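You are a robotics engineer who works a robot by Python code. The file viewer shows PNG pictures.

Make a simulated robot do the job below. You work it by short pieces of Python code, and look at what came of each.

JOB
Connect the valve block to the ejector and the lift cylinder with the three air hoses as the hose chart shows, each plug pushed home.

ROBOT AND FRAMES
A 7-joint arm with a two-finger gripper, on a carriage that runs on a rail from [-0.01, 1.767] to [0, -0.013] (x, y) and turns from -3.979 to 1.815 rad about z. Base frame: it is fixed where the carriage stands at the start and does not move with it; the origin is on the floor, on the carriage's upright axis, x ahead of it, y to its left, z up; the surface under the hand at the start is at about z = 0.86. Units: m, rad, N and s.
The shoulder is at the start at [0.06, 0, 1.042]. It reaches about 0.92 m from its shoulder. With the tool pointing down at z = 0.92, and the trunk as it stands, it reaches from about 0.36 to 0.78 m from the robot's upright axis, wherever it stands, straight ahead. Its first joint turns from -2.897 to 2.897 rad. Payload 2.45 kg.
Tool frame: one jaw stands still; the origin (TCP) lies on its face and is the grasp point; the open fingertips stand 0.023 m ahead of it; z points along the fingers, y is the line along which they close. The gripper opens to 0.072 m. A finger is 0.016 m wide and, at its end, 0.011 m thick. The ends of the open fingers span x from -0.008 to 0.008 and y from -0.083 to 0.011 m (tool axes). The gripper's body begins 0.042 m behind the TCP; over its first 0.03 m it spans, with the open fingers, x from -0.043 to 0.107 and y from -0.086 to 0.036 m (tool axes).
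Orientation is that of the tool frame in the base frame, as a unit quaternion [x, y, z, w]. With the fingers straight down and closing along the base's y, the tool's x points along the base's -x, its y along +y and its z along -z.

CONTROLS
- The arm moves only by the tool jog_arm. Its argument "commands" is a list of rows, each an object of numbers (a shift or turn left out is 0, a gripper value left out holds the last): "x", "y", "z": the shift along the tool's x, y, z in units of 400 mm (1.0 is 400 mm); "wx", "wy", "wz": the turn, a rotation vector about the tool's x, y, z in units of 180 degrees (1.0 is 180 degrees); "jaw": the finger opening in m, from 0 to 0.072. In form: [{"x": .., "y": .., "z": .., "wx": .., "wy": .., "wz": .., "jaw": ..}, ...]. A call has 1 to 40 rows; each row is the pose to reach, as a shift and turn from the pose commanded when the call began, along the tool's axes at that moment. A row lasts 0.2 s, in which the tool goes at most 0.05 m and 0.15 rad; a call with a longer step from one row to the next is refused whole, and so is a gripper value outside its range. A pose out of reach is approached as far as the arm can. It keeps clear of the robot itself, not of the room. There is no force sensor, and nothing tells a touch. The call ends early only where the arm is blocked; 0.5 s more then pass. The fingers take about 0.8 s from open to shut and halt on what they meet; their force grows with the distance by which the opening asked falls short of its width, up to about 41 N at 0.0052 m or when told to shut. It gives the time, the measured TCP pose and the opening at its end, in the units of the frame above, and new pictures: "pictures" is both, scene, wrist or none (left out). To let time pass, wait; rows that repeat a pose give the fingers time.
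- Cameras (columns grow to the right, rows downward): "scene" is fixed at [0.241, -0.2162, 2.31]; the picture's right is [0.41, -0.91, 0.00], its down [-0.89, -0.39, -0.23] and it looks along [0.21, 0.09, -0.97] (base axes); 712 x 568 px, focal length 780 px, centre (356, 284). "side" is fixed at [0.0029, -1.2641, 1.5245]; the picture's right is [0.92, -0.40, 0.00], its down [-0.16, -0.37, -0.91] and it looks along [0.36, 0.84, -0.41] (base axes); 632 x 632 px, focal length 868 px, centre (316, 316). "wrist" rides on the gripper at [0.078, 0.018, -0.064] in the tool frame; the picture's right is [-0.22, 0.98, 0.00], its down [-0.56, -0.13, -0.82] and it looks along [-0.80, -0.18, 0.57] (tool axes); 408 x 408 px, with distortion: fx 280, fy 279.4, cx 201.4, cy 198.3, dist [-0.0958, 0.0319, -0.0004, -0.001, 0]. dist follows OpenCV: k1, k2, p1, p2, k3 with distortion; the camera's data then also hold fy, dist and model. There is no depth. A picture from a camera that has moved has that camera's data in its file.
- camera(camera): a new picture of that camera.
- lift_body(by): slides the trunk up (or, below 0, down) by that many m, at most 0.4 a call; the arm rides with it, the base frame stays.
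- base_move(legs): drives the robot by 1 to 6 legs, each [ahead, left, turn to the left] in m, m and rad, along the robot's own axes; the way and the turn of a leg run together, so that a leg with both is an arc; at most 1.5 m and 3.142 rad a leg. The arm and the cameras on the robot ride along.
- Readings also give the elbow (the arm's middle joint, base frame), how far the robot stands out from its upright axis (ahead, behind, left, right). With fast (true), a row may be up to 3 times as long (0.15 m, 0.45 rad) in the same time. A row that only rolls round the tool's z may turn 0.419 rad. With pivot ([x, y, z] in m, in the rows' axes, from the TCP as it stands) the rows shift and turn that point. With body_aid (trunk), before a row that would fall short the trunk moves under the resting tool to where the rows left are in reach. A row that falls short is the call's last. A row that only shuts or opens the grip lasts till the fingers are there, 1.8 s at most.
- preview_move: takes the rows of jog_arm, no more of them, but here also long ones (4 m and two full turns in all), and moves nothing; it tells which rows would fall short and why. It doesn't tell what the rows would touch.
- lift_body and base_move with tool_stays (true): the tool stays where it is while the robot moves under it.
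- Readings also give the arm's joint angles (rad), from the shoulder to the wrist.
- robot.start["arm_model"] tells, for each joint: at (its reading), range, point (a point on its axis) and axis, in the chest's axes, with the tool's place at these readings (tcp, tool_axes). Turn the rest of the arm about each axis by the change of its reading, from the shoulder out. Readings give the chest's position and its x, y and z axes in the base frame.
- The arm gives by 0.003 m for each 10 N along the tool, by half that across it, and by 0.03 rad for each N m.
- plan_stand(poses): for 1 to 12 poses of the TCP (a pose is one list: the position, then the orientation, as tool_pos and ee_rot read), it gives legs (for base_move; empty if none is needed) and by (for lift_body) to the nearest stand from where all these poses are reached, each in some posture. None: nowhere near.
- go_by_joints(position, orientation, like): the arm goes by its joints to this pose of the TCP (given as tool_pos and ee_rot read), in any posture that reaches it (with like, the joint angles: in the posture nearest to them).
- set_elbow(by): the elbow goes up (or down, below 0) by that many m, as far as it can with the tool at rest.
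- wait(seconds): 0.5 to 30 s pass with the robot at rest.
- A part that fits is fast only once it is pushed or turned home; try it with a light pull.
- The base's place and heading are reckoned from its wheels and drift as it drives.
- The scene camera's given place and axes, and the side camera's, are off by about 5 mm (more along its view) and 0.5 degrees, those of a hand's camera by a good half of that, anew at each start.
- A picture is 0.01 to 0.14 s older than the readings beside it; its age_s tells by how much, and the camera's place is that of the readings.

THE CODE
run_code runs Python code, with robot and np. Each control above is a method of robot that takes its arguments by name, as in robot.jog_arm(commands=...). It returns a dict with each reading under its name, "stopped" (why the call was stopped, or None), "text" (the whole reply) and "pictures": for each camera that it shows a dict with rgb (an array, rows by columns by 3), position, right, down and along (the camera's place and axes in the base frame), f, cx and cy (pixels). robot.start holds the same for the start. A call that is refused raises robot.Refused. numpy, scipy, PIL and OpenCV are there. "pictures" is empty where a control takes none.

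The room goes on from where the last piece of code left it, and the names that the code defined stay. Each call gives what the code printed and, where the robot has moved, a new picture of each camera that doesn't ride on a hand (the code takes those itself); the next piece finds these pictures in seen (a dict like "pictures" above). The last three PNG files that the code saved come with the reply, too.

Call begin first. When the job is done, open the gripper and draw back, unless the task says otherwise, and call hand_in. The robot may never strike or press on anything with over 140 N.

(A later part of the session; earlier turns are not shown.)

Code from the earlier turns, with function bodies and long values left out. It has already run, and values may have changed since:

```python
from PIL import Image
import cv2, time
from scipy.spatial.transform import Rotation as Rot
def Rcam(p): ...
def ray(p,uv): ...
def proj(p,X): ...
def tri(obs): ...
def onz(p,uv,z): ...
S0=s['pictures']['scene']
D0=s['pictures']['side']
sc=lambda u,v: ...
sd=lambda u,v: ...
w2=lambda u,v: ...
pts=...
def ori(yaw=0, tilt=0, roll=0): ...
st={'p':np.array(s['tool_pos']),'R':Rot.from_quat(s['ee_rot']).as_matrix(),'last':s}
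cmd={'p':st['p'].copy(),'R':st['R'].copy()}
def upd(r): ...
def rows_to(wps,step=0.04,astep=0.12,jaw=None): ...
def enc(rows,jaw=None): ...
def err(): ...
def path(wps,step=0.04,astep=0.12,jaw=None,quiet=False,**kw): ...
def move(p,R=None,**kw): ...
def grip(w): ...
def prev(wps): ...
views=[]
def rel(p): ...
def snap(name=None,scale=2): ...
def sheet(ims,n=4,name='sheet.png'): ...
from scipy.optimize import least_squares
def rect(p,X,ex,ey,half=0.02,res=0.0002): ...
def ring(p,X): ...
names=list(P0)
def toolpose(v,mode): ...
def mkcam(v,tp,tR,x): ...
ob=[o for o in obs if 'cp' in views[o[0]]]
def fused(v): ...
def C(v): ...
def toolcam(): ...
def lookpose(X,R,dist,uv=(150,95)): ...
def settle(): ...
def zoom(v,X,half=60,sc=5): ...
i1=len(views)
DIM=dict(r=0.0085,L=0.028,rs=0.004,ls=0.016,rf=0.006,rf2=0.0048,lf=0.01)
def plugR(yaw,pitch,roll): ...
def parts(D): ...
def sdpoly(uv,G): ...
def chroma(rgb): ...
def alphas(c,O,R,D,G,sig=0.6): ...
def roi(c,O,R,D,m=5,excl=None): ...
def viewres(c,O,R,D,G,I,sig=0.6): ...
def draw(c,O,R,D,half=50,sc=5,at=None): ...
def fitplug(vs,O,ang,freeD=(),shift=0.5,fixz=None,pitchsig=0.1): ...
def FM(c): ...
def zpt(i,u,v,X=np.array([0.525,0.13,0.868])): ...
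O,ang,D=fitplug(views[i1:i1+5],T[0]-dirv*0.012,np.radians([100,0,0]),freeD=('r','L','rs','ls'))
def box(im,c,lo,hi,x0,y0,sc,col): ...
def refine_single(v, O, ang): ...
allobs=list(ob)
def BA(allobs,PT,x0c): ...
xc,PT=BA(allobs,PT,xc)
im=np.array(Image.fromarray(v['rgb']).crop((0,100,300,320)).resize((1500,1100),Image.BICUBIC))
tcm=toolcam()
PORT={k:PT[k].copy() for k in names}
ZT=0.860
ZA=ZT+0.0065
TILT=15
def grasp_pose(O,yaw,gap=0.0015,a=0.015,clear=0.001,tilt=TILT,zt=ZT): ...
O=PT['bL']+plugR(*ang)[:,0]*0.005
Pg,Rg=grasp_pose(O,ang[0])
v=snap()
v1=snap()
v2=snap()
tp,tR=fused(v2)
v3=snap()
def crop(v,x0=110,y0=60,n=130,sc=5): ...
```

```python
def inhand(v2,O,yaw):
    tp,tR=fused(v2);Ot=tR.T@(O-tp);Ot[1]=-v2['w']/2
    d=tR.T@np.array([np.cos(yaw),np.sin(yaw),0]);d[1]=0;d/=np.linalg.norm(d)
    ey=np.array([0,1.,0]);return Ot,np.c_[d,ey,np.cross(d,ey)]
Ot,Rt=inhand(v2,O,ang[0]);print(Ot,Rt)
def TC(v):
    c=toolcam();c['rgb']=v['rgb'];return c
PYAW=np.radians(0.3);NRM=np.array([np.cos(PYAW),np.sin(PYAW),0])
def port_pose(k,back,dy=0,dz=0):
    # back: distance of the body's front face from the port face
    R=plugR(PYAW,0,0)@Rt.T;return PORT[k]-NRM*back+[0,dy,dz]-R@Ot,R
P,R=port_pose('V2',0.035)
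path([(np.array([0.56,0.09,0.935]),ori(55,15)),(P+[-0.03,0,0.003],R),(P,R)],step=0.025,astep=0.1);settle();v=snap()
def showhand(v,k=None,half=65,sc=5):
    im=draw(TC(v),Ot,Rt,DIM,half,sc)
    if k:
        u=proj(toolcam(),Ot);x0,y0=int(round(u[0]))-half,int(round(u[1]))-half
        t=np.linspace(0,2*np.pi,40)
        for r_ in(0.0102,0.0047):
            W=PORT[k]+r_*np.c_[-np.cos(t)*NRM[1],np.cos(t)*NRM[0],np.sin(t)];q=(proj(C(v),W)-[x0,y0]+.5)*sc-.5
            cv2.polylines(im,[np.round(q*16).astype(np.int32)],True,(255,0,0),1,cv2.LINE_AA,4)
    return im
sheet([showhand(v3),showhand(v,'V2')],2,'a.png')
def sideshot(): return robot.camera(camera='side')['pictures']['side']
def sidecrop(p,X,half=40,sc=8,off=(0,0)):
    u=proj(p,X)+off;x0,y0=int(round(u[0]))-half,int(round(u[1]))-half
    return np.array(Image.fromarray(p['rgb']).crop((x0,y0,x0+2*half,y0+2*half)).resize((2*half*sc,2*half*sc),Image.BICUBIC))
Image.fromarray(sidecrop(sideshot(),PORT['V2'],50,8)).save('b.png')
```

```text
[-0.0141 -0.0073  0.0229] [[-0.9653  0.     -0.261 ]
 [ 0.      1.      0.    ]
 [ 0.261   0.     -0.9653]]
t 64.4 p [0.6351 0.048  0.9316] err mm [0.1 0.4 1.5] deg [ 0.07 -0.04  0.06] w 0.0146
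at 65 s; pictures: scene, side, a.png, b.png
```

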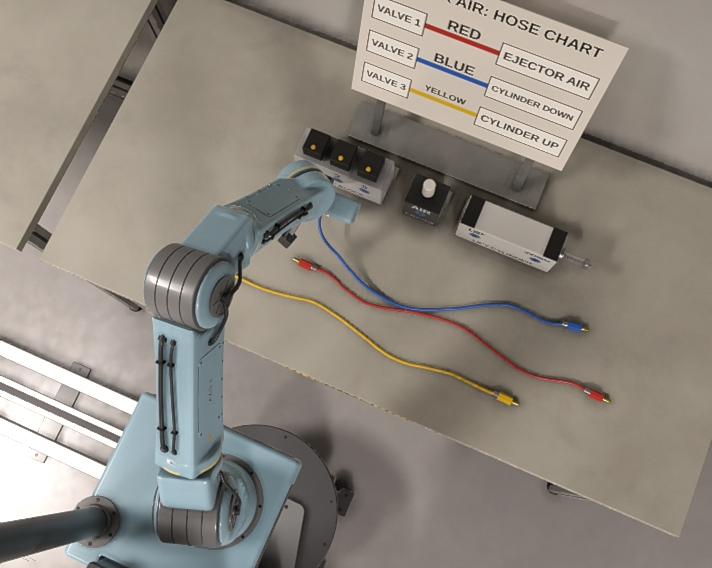

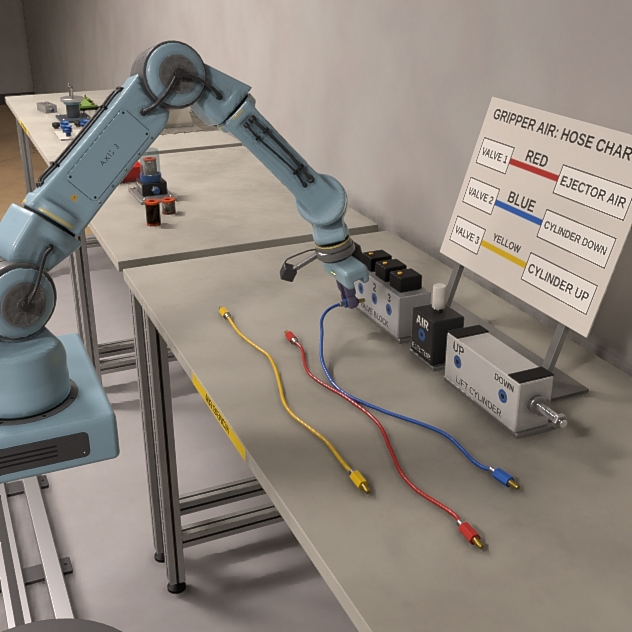

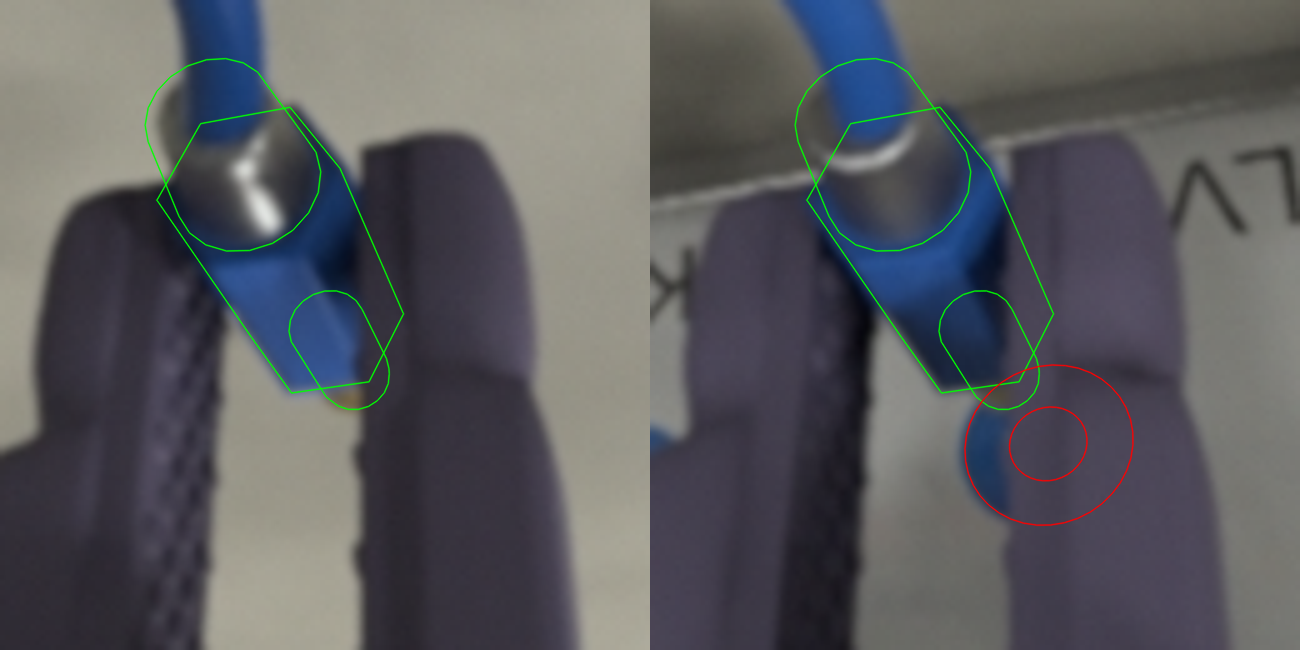

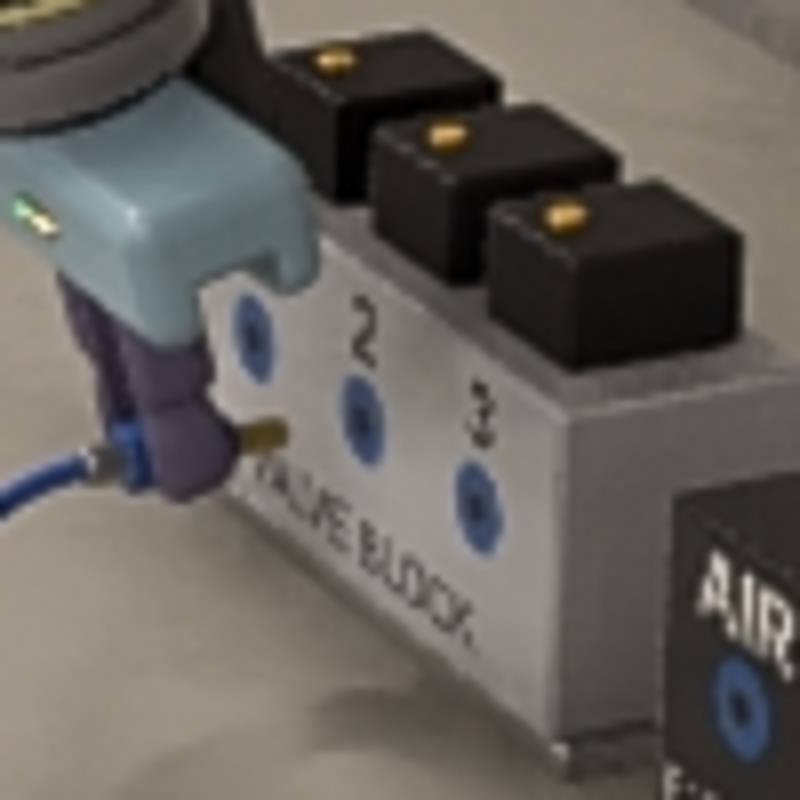

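```python
def sidering(p,uv):
    x0,y0=int(round(uv[0]))-9,int(round(uv[1]))-12
    f=p['rgb'][y0:y0+25,x0:x0+19].astype(float);b=f[...,2]-f[...,0];b=np.clip(b-0.35*b.max(),0,None)
    yy,xx=np.mgrid[:25,:19];return np.array([x0+(b*xx).sum()/b.sum(),y0+(b*yy).sum()/b.sum()])
so={k:sidering(D0,pts[k][1]) for k in names}
def mkfix(p,x):
    c=dict(p);R=Rcam(p)@Rot.from_rotvec(x[3:]).as_matrix();c['position']=p['position']+x[:3];c['right'],c['down'],c['along']=R.T;return c
f=least_squares(lambda x:np.r_[np.concatenate([(proj(mkfix(D0,x),PORT[k])-so[k])/0.25 for k in names]),x[:3]/0.007,x[3:]/0.01],np.zeros(6),x_scale=0.001)
xs=f.x;print(xs,f.fun[:12]*0.25)
so2={k:np.array(pts[k][0]) for k in names}
f=least_squares(lambda x:np.r_[np.concatenate([(proj(mkfix(S0,x),PORT[k])-so2[k])/0.4 for k in names]),(proj(mkfix(S0,x),[0.5167,0.134,0.8665])-sc(203,443))/0.4,x[:3]/0.007,x[3:]/0.01],np.zeros(6),x_scale=0.001)
xsc=f.x;print(xsc,f.fun[:14]*0.4)
def SD(): return mkfix(sideshot(),xs)
def SC(): return mkfix(robot.camera(camera='scene')['pictures']['scene'],xsc)
def plugworld(v):
    tp,tR=fused(v);return tp+tR@Ot,tR@Rt
def check(k,free=True,name='a.png'):
    settle();v=snap();v['free']=free;Ow,Rw=plugworld(v);tip=Ow+Rw[:,0]*DIM['ls']
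    print('face-port mm',((Ow-PORT[k])*1e3).round(1),'tip-port',((tip-PORT[k])*1e3).round(1),'dir',Rw[:,0],'vs cmd',((fused(v)[0]-cmd['p'])*1e3).round(1),'w',v['w'])
    c=SD();a=draw(c,Ow,Rw,DIM,25,13,at=PORT[k]-NRM*0.012)
    u=proj(c,PORT[k]-NRM*0.012);x0,y0=int(round(u[0]))-25,int(round(u[1]))-25
    b=np.array(Image.fromarray(c['rgb']).crop((x0,y0,x0+50,y0+50)).resize((650,650),Image.BICUBIC))
    sheet([showhand(v,k),a,b],3,name);return v
move(*port_pose('V2',0.0185),step=0.008);v=check('V2')
```

```text
[ 0.0006  0.0088 -0.0002  0.0008  0.0073  0.0029] [ 0.0094  0.0328  0.025   0.0381 -0.0278 -0.0632  0.0462 -0.0746  0.0842  0.1825 -0.1278 -0.1141]
[-0.0059  0.0001  0.0054 -0.0077 -0.0106  0.006 ] [-0.2242 -0.0754 -0.069  -0.0865  0.1616  0.0592  0.059  -0.1975  0.2221 -0.0255 -0.1628  0.2206 -0.0045  0.1283]
t 65.7 p [0.6508 0.0477 0.9303] err mm [-0.7 -0.   0.2] deg [0.07 0.07 0.06] w 0.0146
face-port mm [-18.3  -0.3  -0.3] tip-port [-2.8 -0.2 -0.2] dir [1.     0.0063 0.0004] vs cmd [ 0.2 -0.2 -0.3] w 0.0146
at 66 s; pictures: scene, side, a.png
```

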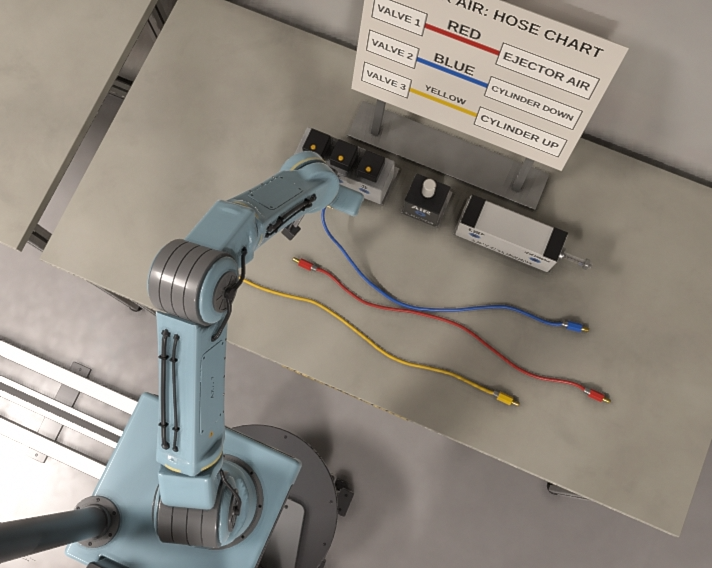

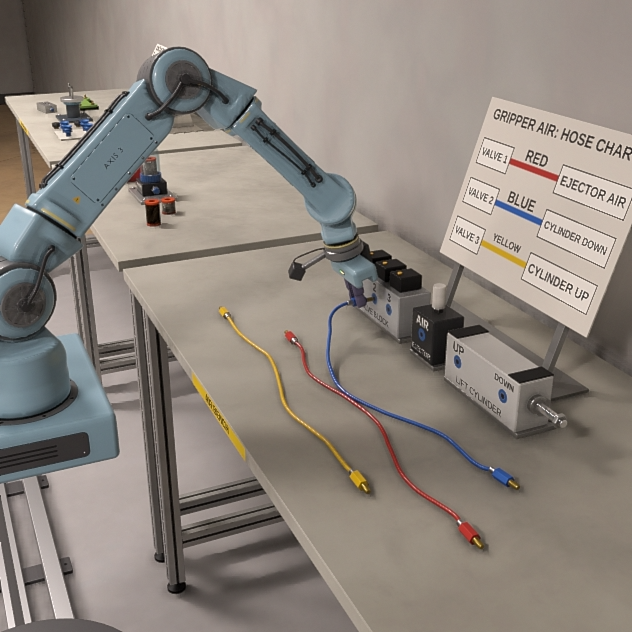

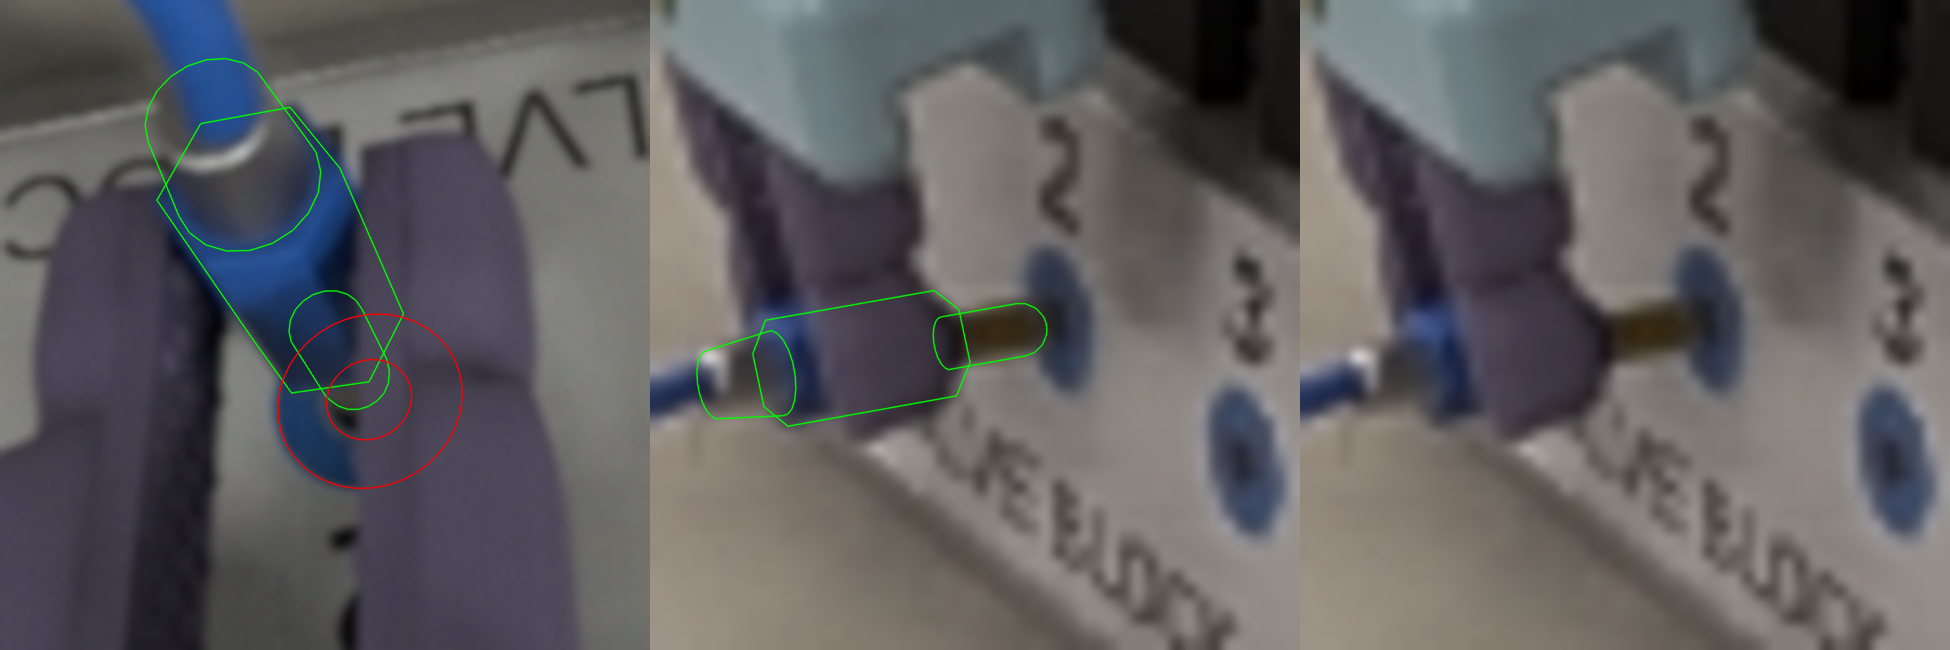

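```python
move(*port_pose('V2',0.012),step=0.003);v=check('V2',False,'a.png')
move(*port_pose('V2',0.007),step=0.003);v=check('V2',False,'b.png')
```

```text
t 67.1 p [0.658  0.0475 0.9317] err mm [ 0.  -0.3  1.6] deg [ 0.07 -0.04  0.06] w 0.0146
face-port mm [-11.7  -0.3   1.2] tip-port [ 3.8 -0.2  1.2] dir [1.     0.0063 0.0018] vs cmd [ 0.2 -0.2  1.1] w 0.0146
t 68.3 p [0.6619 0.0489 0.9308] err mm [-1.1  1.1  0.7] deg [-0.14  0.07 -0.09] w 0.0146
face-port mm [-7.8  0.1  0.6] tip-port [7.7 0.1 0.5] dir [ 1.      0.0047 -0.0019] vs cmd [-0.8  0.1  0.6] w 0.0146
at 69 s; pictures: scene, side, a.png, b.png
```

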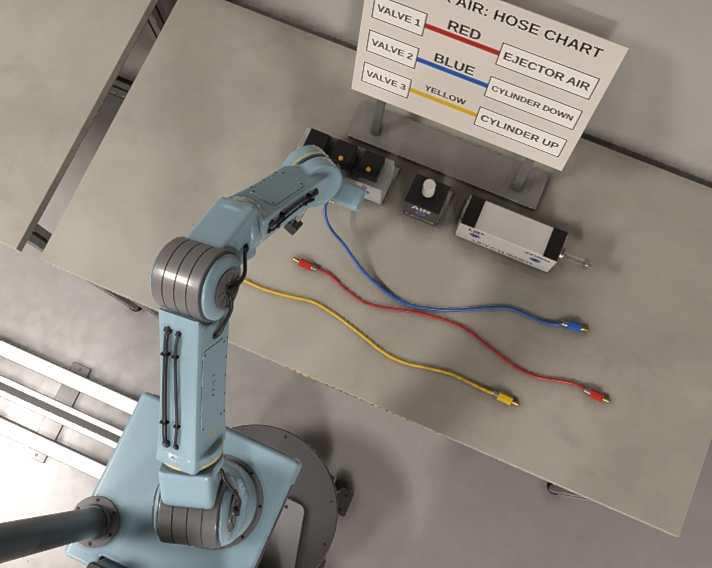

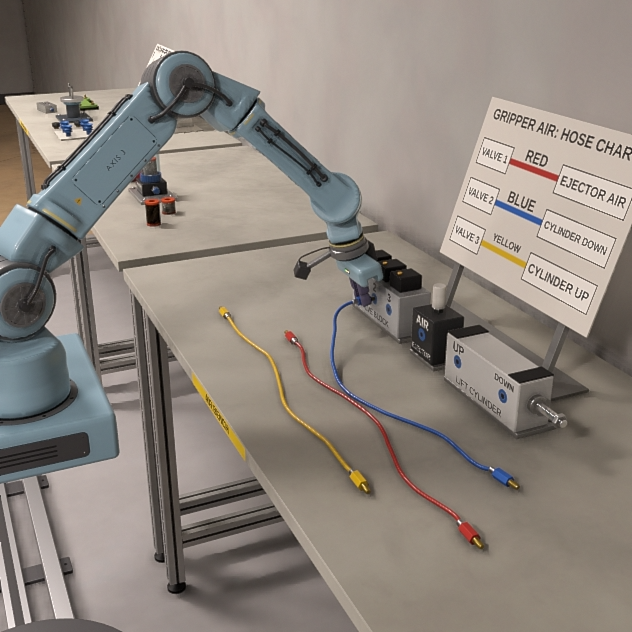

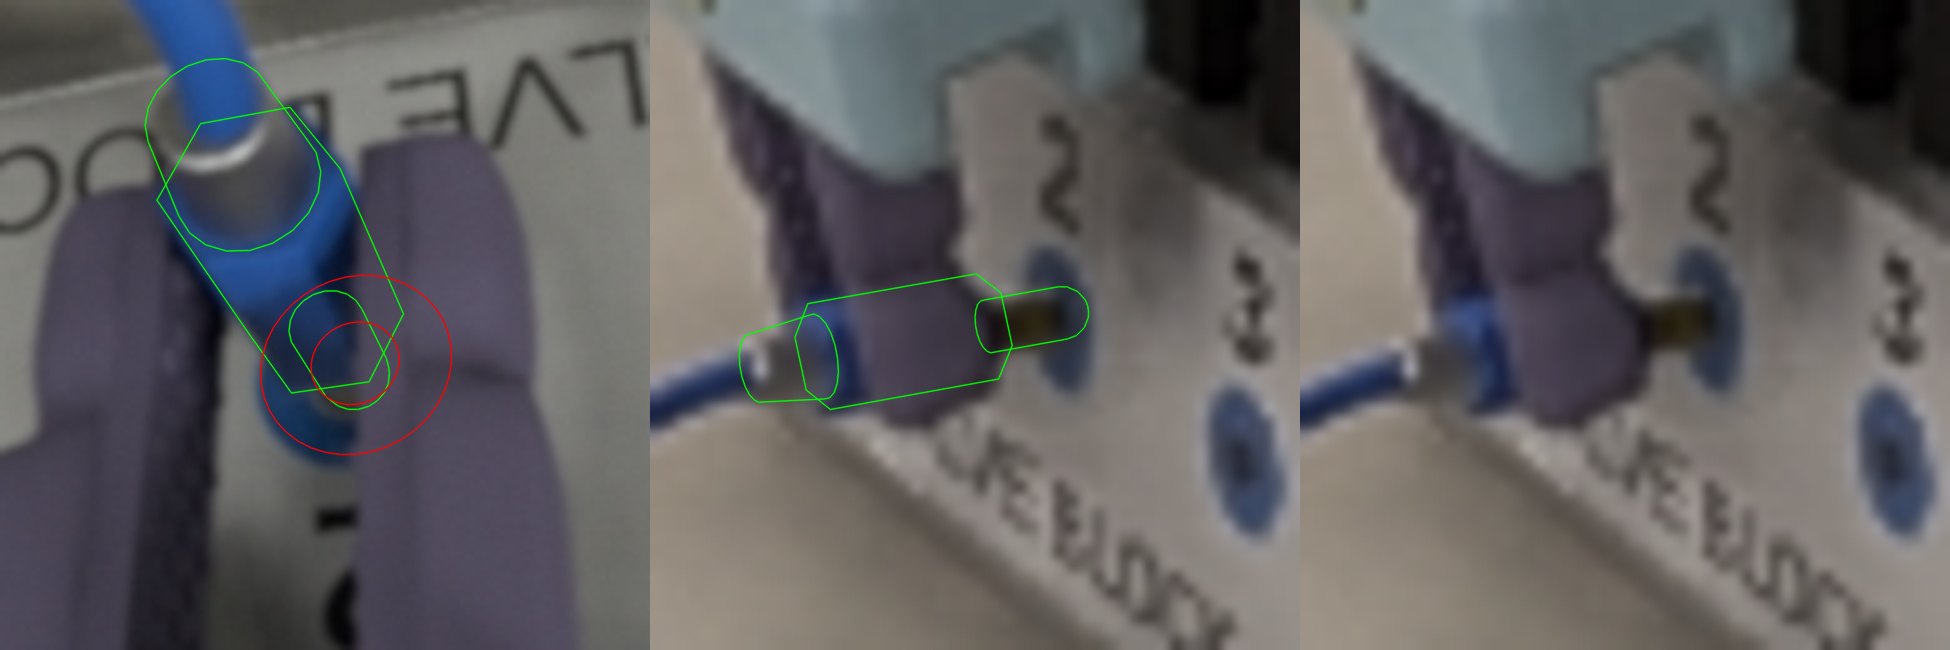

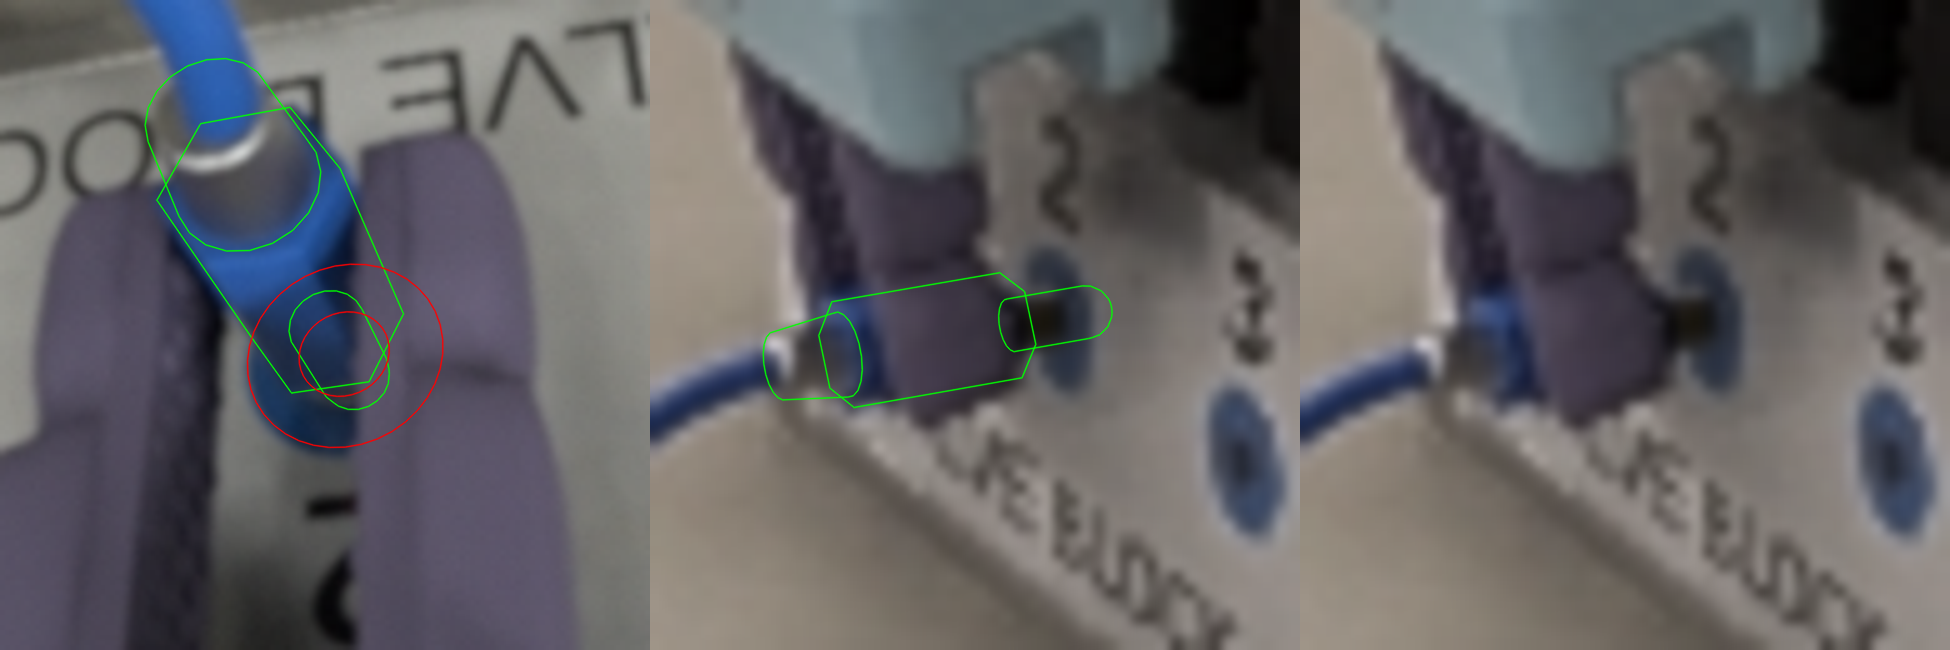

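```python
def logstep(k,b,**kw):
    move(*port_pose(k,b,**kw),step=0.002,quiet=True);settle();v=snap();v['free']=False;Ow,Rw=plugworld(v)
    print('cmd %.1f'%(-b*1e3),'face',((Ow-PORT[k])*1e3).round(1),'rot',np.degrees(Rot.from_matrix(fused(v)[1]@cmd['R'].T).as_rotvec()).round(2),'w',v['w']);return v
for b in(0.005,0.003,0.001,-0.001,-0.003): v=logstep('V2',b)
v=check('V2',False)
```

```text
cmd -5.0 face [-6.2  0.7  1.4] rot [-0.07  0.13  0.08] w 0.0146
cmd -3.0 face [-5.   0.4  0.3] rot [ 0.03  0.28 -0.01] w 0.0146
cmd -1.0 face [-4.1  0.8  0.7] rot [0.04 0.51 0.01] w 0.0146
cmd 1.0 face [-3.1  0.4  0.3] rot [ 0.05  0.65 -0.2 ] w 0.0146
cmd 3.0 face [ 0.1 -0.2  0.8] rot [ 0.03  0.42 -0.05] w 0.0146
face-port mm [ 0.1 -0.2  0.8] tip-port [15.6 -0.2  0.7] dir [ 1.      0.0044 -0.0074] vs cmd [-2.8 -0.3  1. ] w 0.0146
at 74 s; pictures: scene, side, a.png
```

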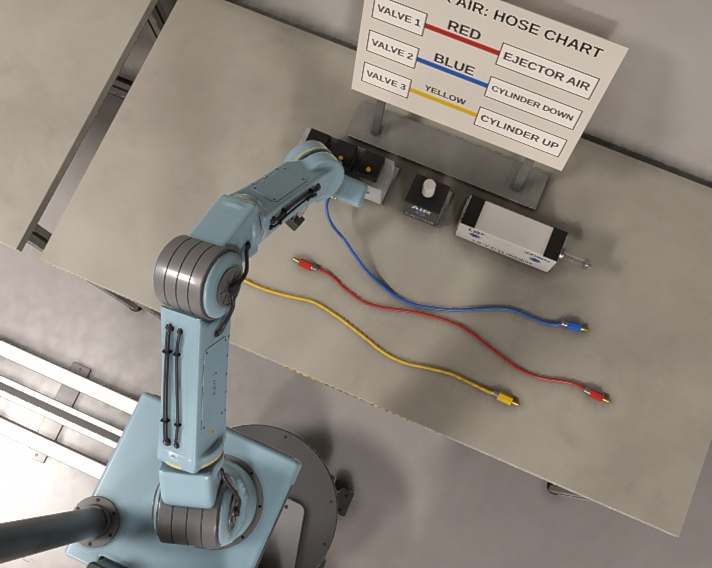

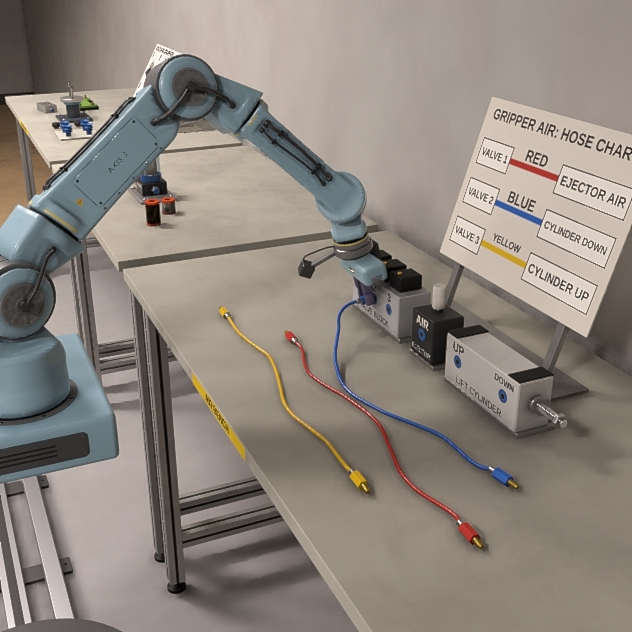

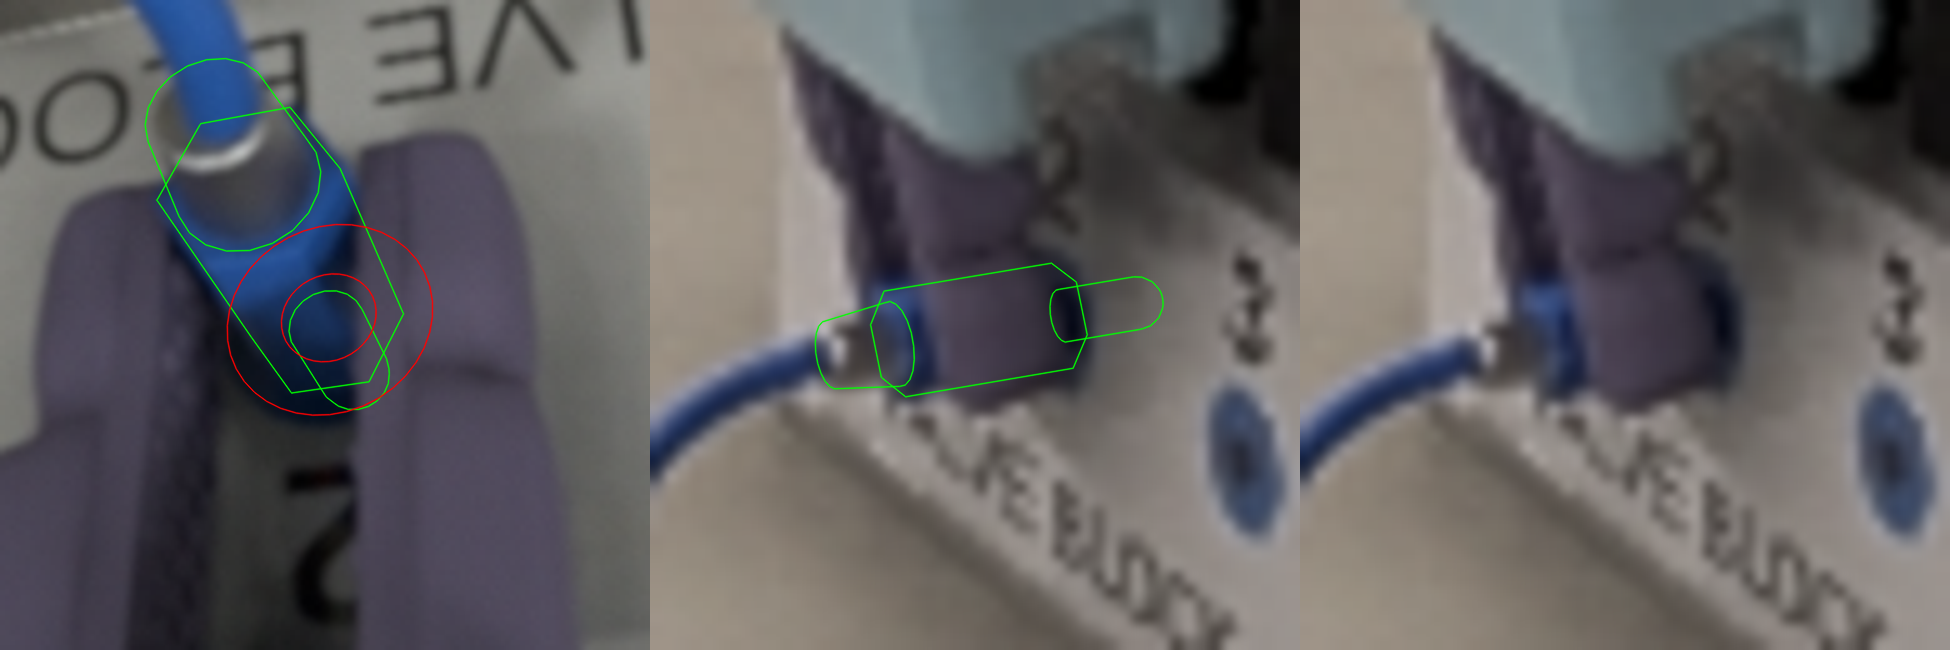

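```python
for b in(-0.0045,0.0,0.002,0.0): v=logstep('V2',b)
v=check('V2',False)
```

```text
cmd 4.5 face [0.8 0.1 0.4] rot [ 0.11  0.55 -0.08] w 0.0146
cmd -0.0 face [1.2 0.1 0.1] rot [0.03 0.06 0.13] w 0.0146
cmd -2.0 face [ 1.  -0.2 -0. ] rot [ 0.06 -0.27  0.21] w 0.0146
cmd -0.0 face [ 0.6 -0.2 -0.3] rot [ 0.06 -0.05  0.08] w 0.0146
face-port mm [ 0.7 -0.2 -0.3] tip-port [16.2 -0.1 -0.3] dir [1.     0.0066 0.0008] vs cmd [ 0.6 -0.2 -0.3] w 0.0146
at 79 s; pictures: scene, side, a.png
```

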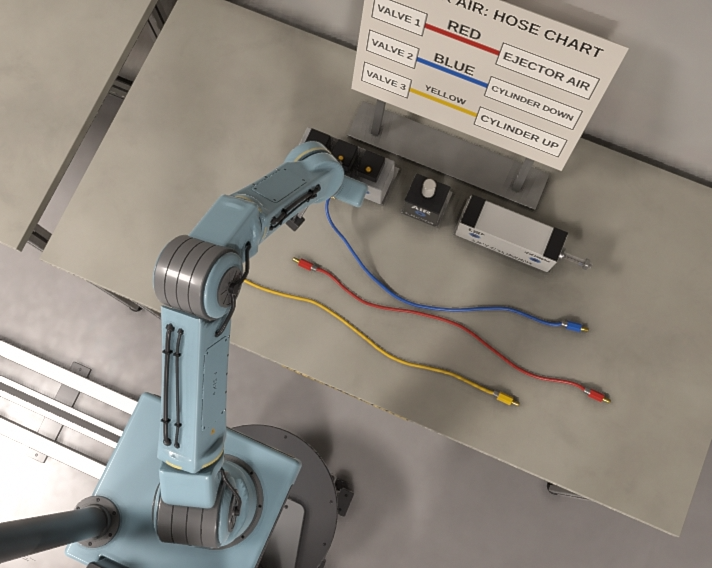

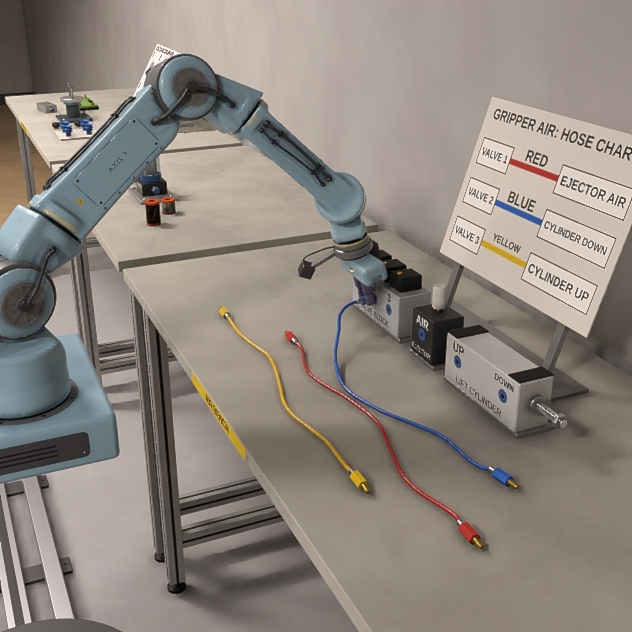

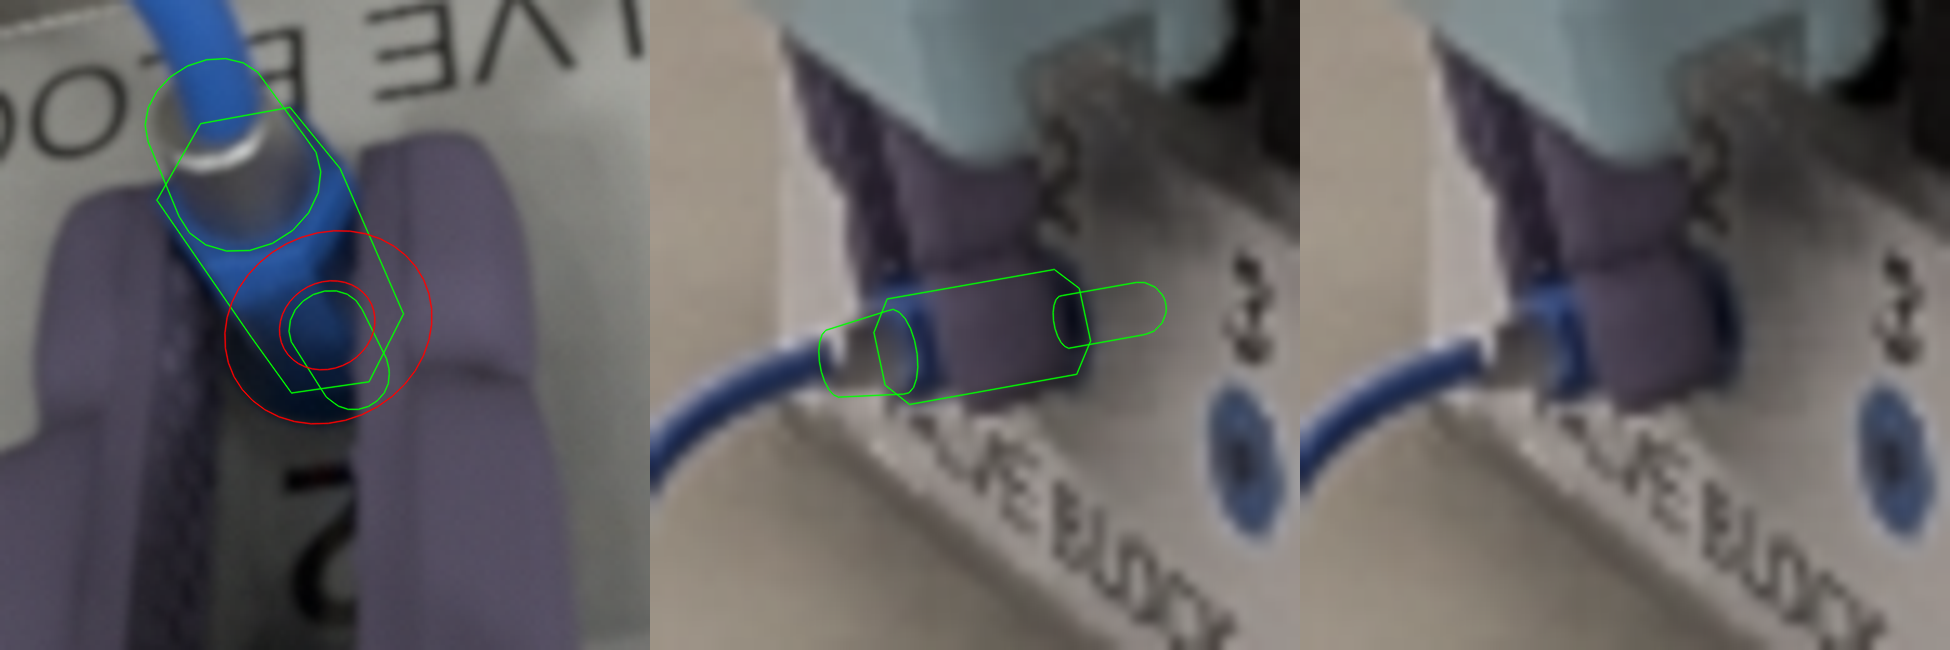

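```python
def release():
    grip(0.026);P,R=cmd['p'].copy(),cmd['R'].copy()
    P1=P+R[:,1]*0.004
    path([(P1,R),(P1-R[:,2]*0.03,R)],step=0.008);move(P1-R[:,2]*0.03+[-0.035,0,0.03],R,step=0.025)
move(*port_pose('V2',-0.0007),quiet=True)
release();settle();v=snap()
def seated(v,k): return draw(C(v),PORT[k]+NRM*0.0005,plugR(PYAW,0,0),DIM,50,6)
c=SD();sheet([seated(v,'V2'),draw(c,PORT['V2']+NRM*0.0005,plugR(PYAW,0,0),DIM,25,12)],2,'a.png')
c=SC()
Image.fromarray(c['rgb']).crop((520,290,640,410)).resize((960,960),Image.BICUBIC).save('b.png')
```

```text
w 0.0263 err [0.7 1.  0.2] [0.07 0.07 0.06] None
t 81.4 p [0.6629 0.0517 0.959 ] err mm [ 0.1 -0.1 -0.1] deg [0.07 0.07 0.06] w 0.0263
t 82.2 p [0.6282 0.0521 0.9896] err mm [0.4 0.3 0.5] deg [0.07 0.07 0.06] w 0.0263
at 83 s; pictures: scene, side, a.png, b.png
```

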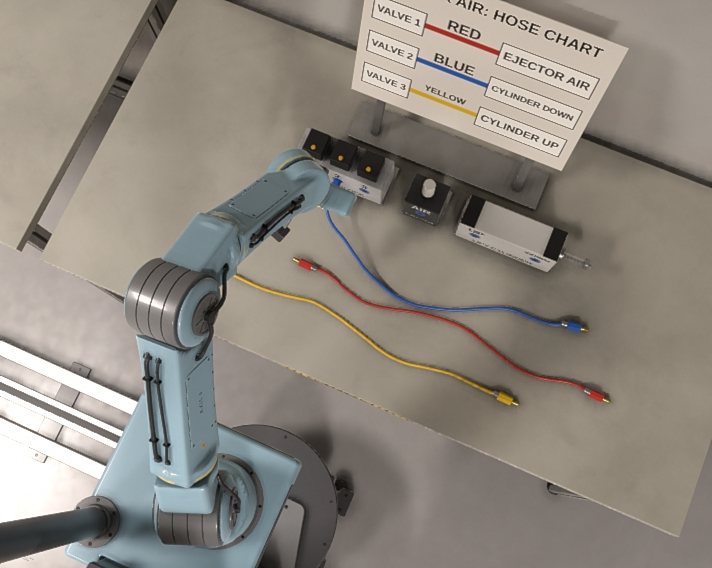

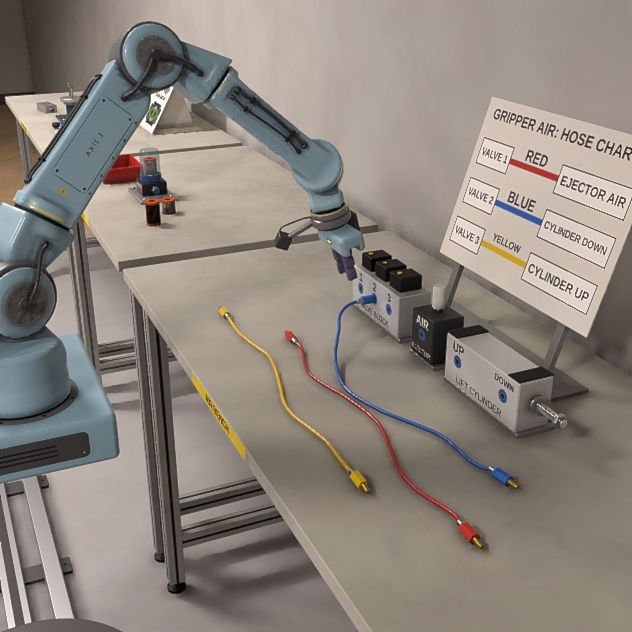

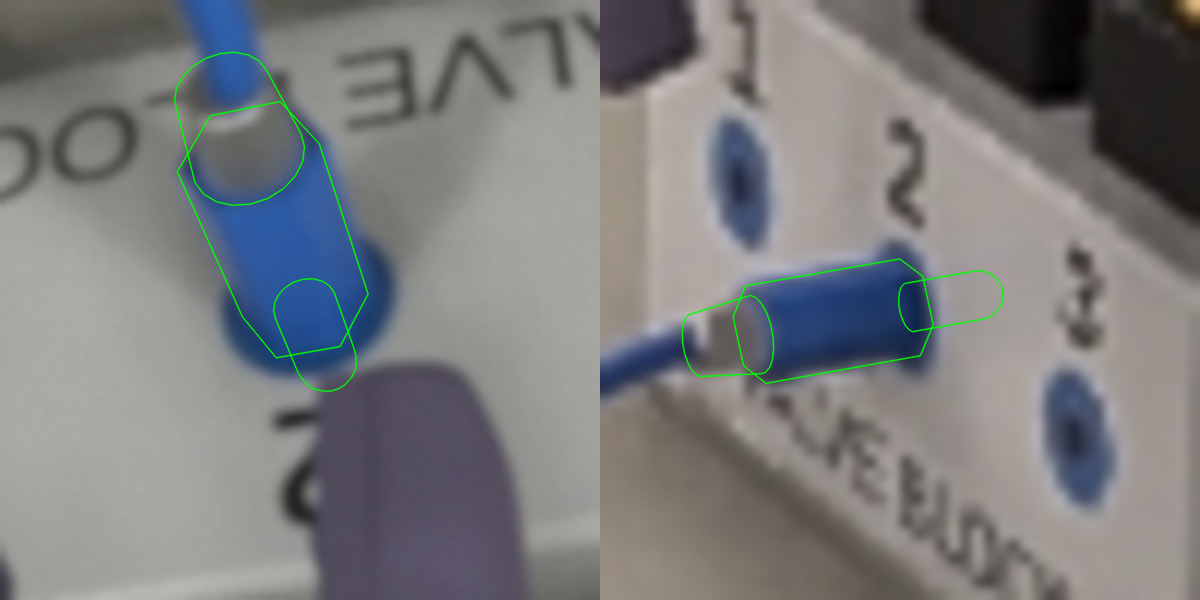

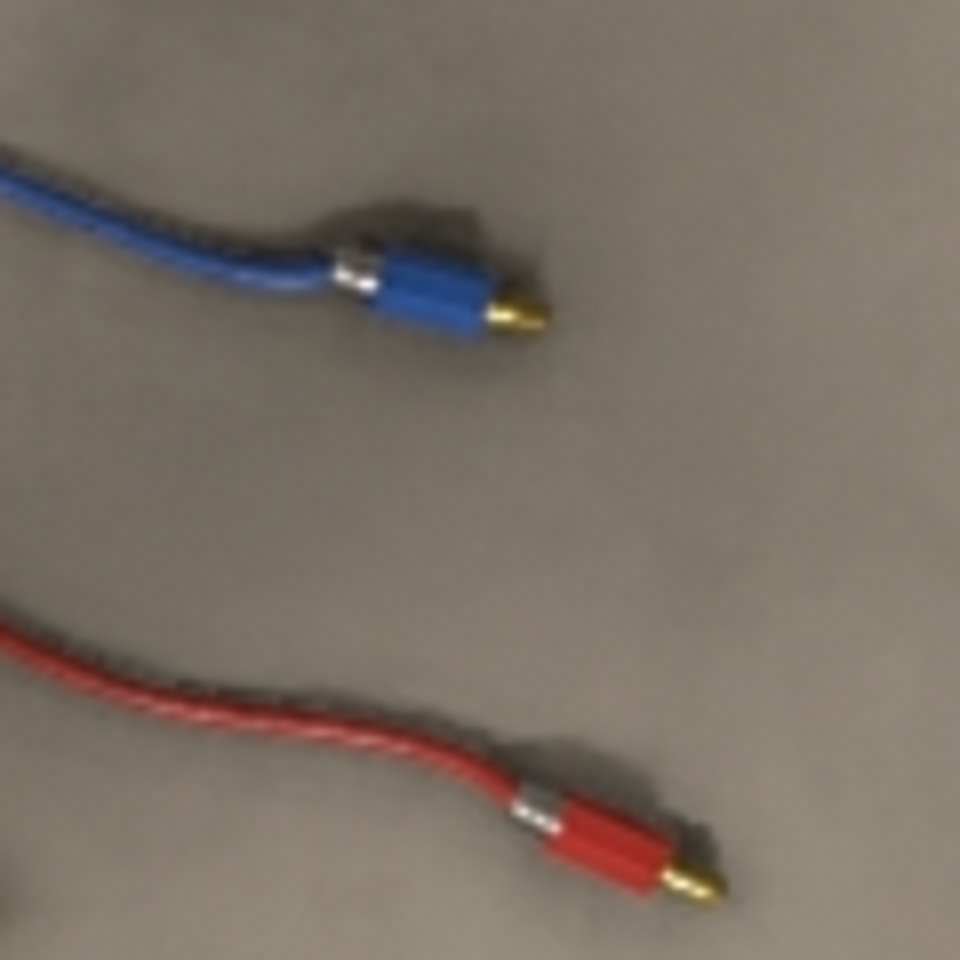

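```python
def rough(c,rear,tip):
    A=onz(c,rear,ZA);B=onz(c,tip,ZA);d=(B-A)/np.linalg.norm(B-A);return (A+B)/2+d*((0.0363-0.0155)/2),np.arctan2(d[1],d[0])
b8=lambda u,v:(520+u/8-.5,290+v/8-.5)
O,yaw=rough(c,b8(333,266),b8(553,320));print(O,np.degrees(yaw))
Or,yr=rough(c,b8(517,800),b8(728,893));print(Or,np.degrees(yr))
Pg,Rg=grasp_pose(O,yaw)
prev([((0.55,-0.3,1.0),ori(-40,15)),(Pg+[0,0,0.05],Rg),(Pg,Rg)])
Y=np.degrees(yaw)
L=[lookpose(O,ori(Y+75,10),0.17),lookpose(O,ori(Y+35,5),0.17),lookpose(O,ori(Y,10),0.165)]
print([l[0] for l in L]);prev([((0.55,-0.3,1.0),ori(0,15))]+L)
P2,R2=grasp_pose(Or,yr);prev([((0.55,-0.3,1.0),ori(-40,15)),(P2+[0,0,0.05],R2),(P2,R2)])
```

```text
[ 0.6179 -0.4886  0.8665] -80.61345955851012
[ 0.5115 -0.5709  0.8665] -90.69705107037902
every row is in reach
[array([ 0.6066, -0.4585,  0.9374]), array([ 0.6329, -0.4627,  0.9384]), array([ 0.6432, -0.4732,  0.9338])]
every row is in reach
every row is in reach
at 83 s; pictures: scene, side
```

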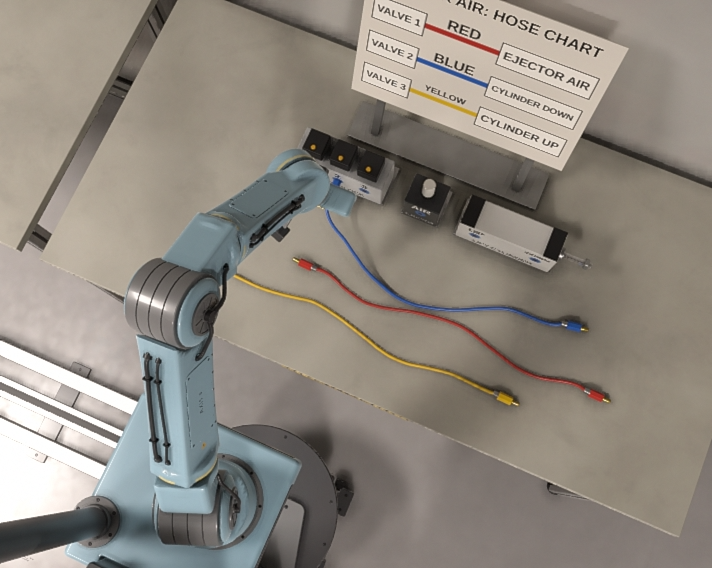

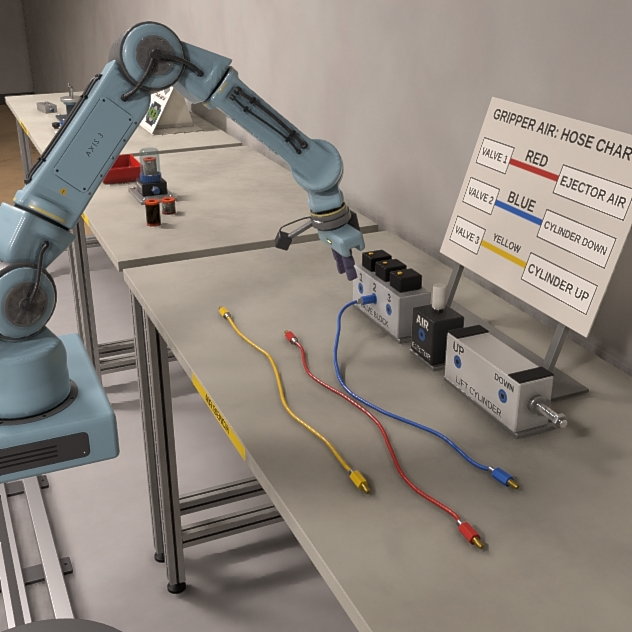

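```python
def survey(L,jaw=0.05):
    vs=[]
    for P,R in L:
        move(P,R,jaw=jaw);settle();vs.append(snap())
    return vs
move((0.56,-0.3,1.0),ori(0,15),jaw=0.05)
vs=survey(L)
O,ang,_=fitplug(vs,O,[yaw,0,0])
print(st['last']['text'])
```

```text
t 84.9 p [ 0.5613 -0.2986  1.0004] err mm [1.3 1.4 0.4] deg [ 0.11 -0.06  0.01] w 0.0508
t 86.4 p [ 0.6069 -0.4586  0.9374] err mm [ 0.3 -0.1 -0. ] deg [ 0.38 -0.13 -0.11] w 0.0508
t 88.5 p [ 0.6325 -0.4617  0.9382] err mm [-0.4  1.  -0.2] deg [-0.05  0.17 -0.34] w 0.0508
t 90.6 p [ 0.6427 -0.471   0.9323] err mm [-0.5  2.2 -1.5] deg [0.06 0.03 0.22] w 0.0508
O [ 0.6172 -0.4894  0.8674] ypr [-81.4   1.1  -5.4] {} shifts [-0.1  0.4 -0.9 -0.3  0.9 -0.3]
time: 91.1
tool_pos: [0.6427, -0.4714, 0.9321]
ee_rot: [0.642, 0.762, -0.055, 0.066]
gripper_width: 0.0508
joint angles: [0.538, 1.325, -0.66, 0.422, 0.066, 1.593, 0.152]
elbow: [0.3917, -0.2263, 1.1098]
trunk travel left (down, up): [-0.525, 0.065]
robot x, y, heading: [0.0027, -0.0002, 0.004]
stands out: [0.696, 0.228, 1.978, 0.509]
chest position: [-0.0002, 0.0004, 1.0414]
chest axes: [[1.0, 0.0, 0.0], [0.0, 1.0, 0.0], [0.0, 0.0, 1.0]]
at 91 s; pictures: scene, side, fit.png
```

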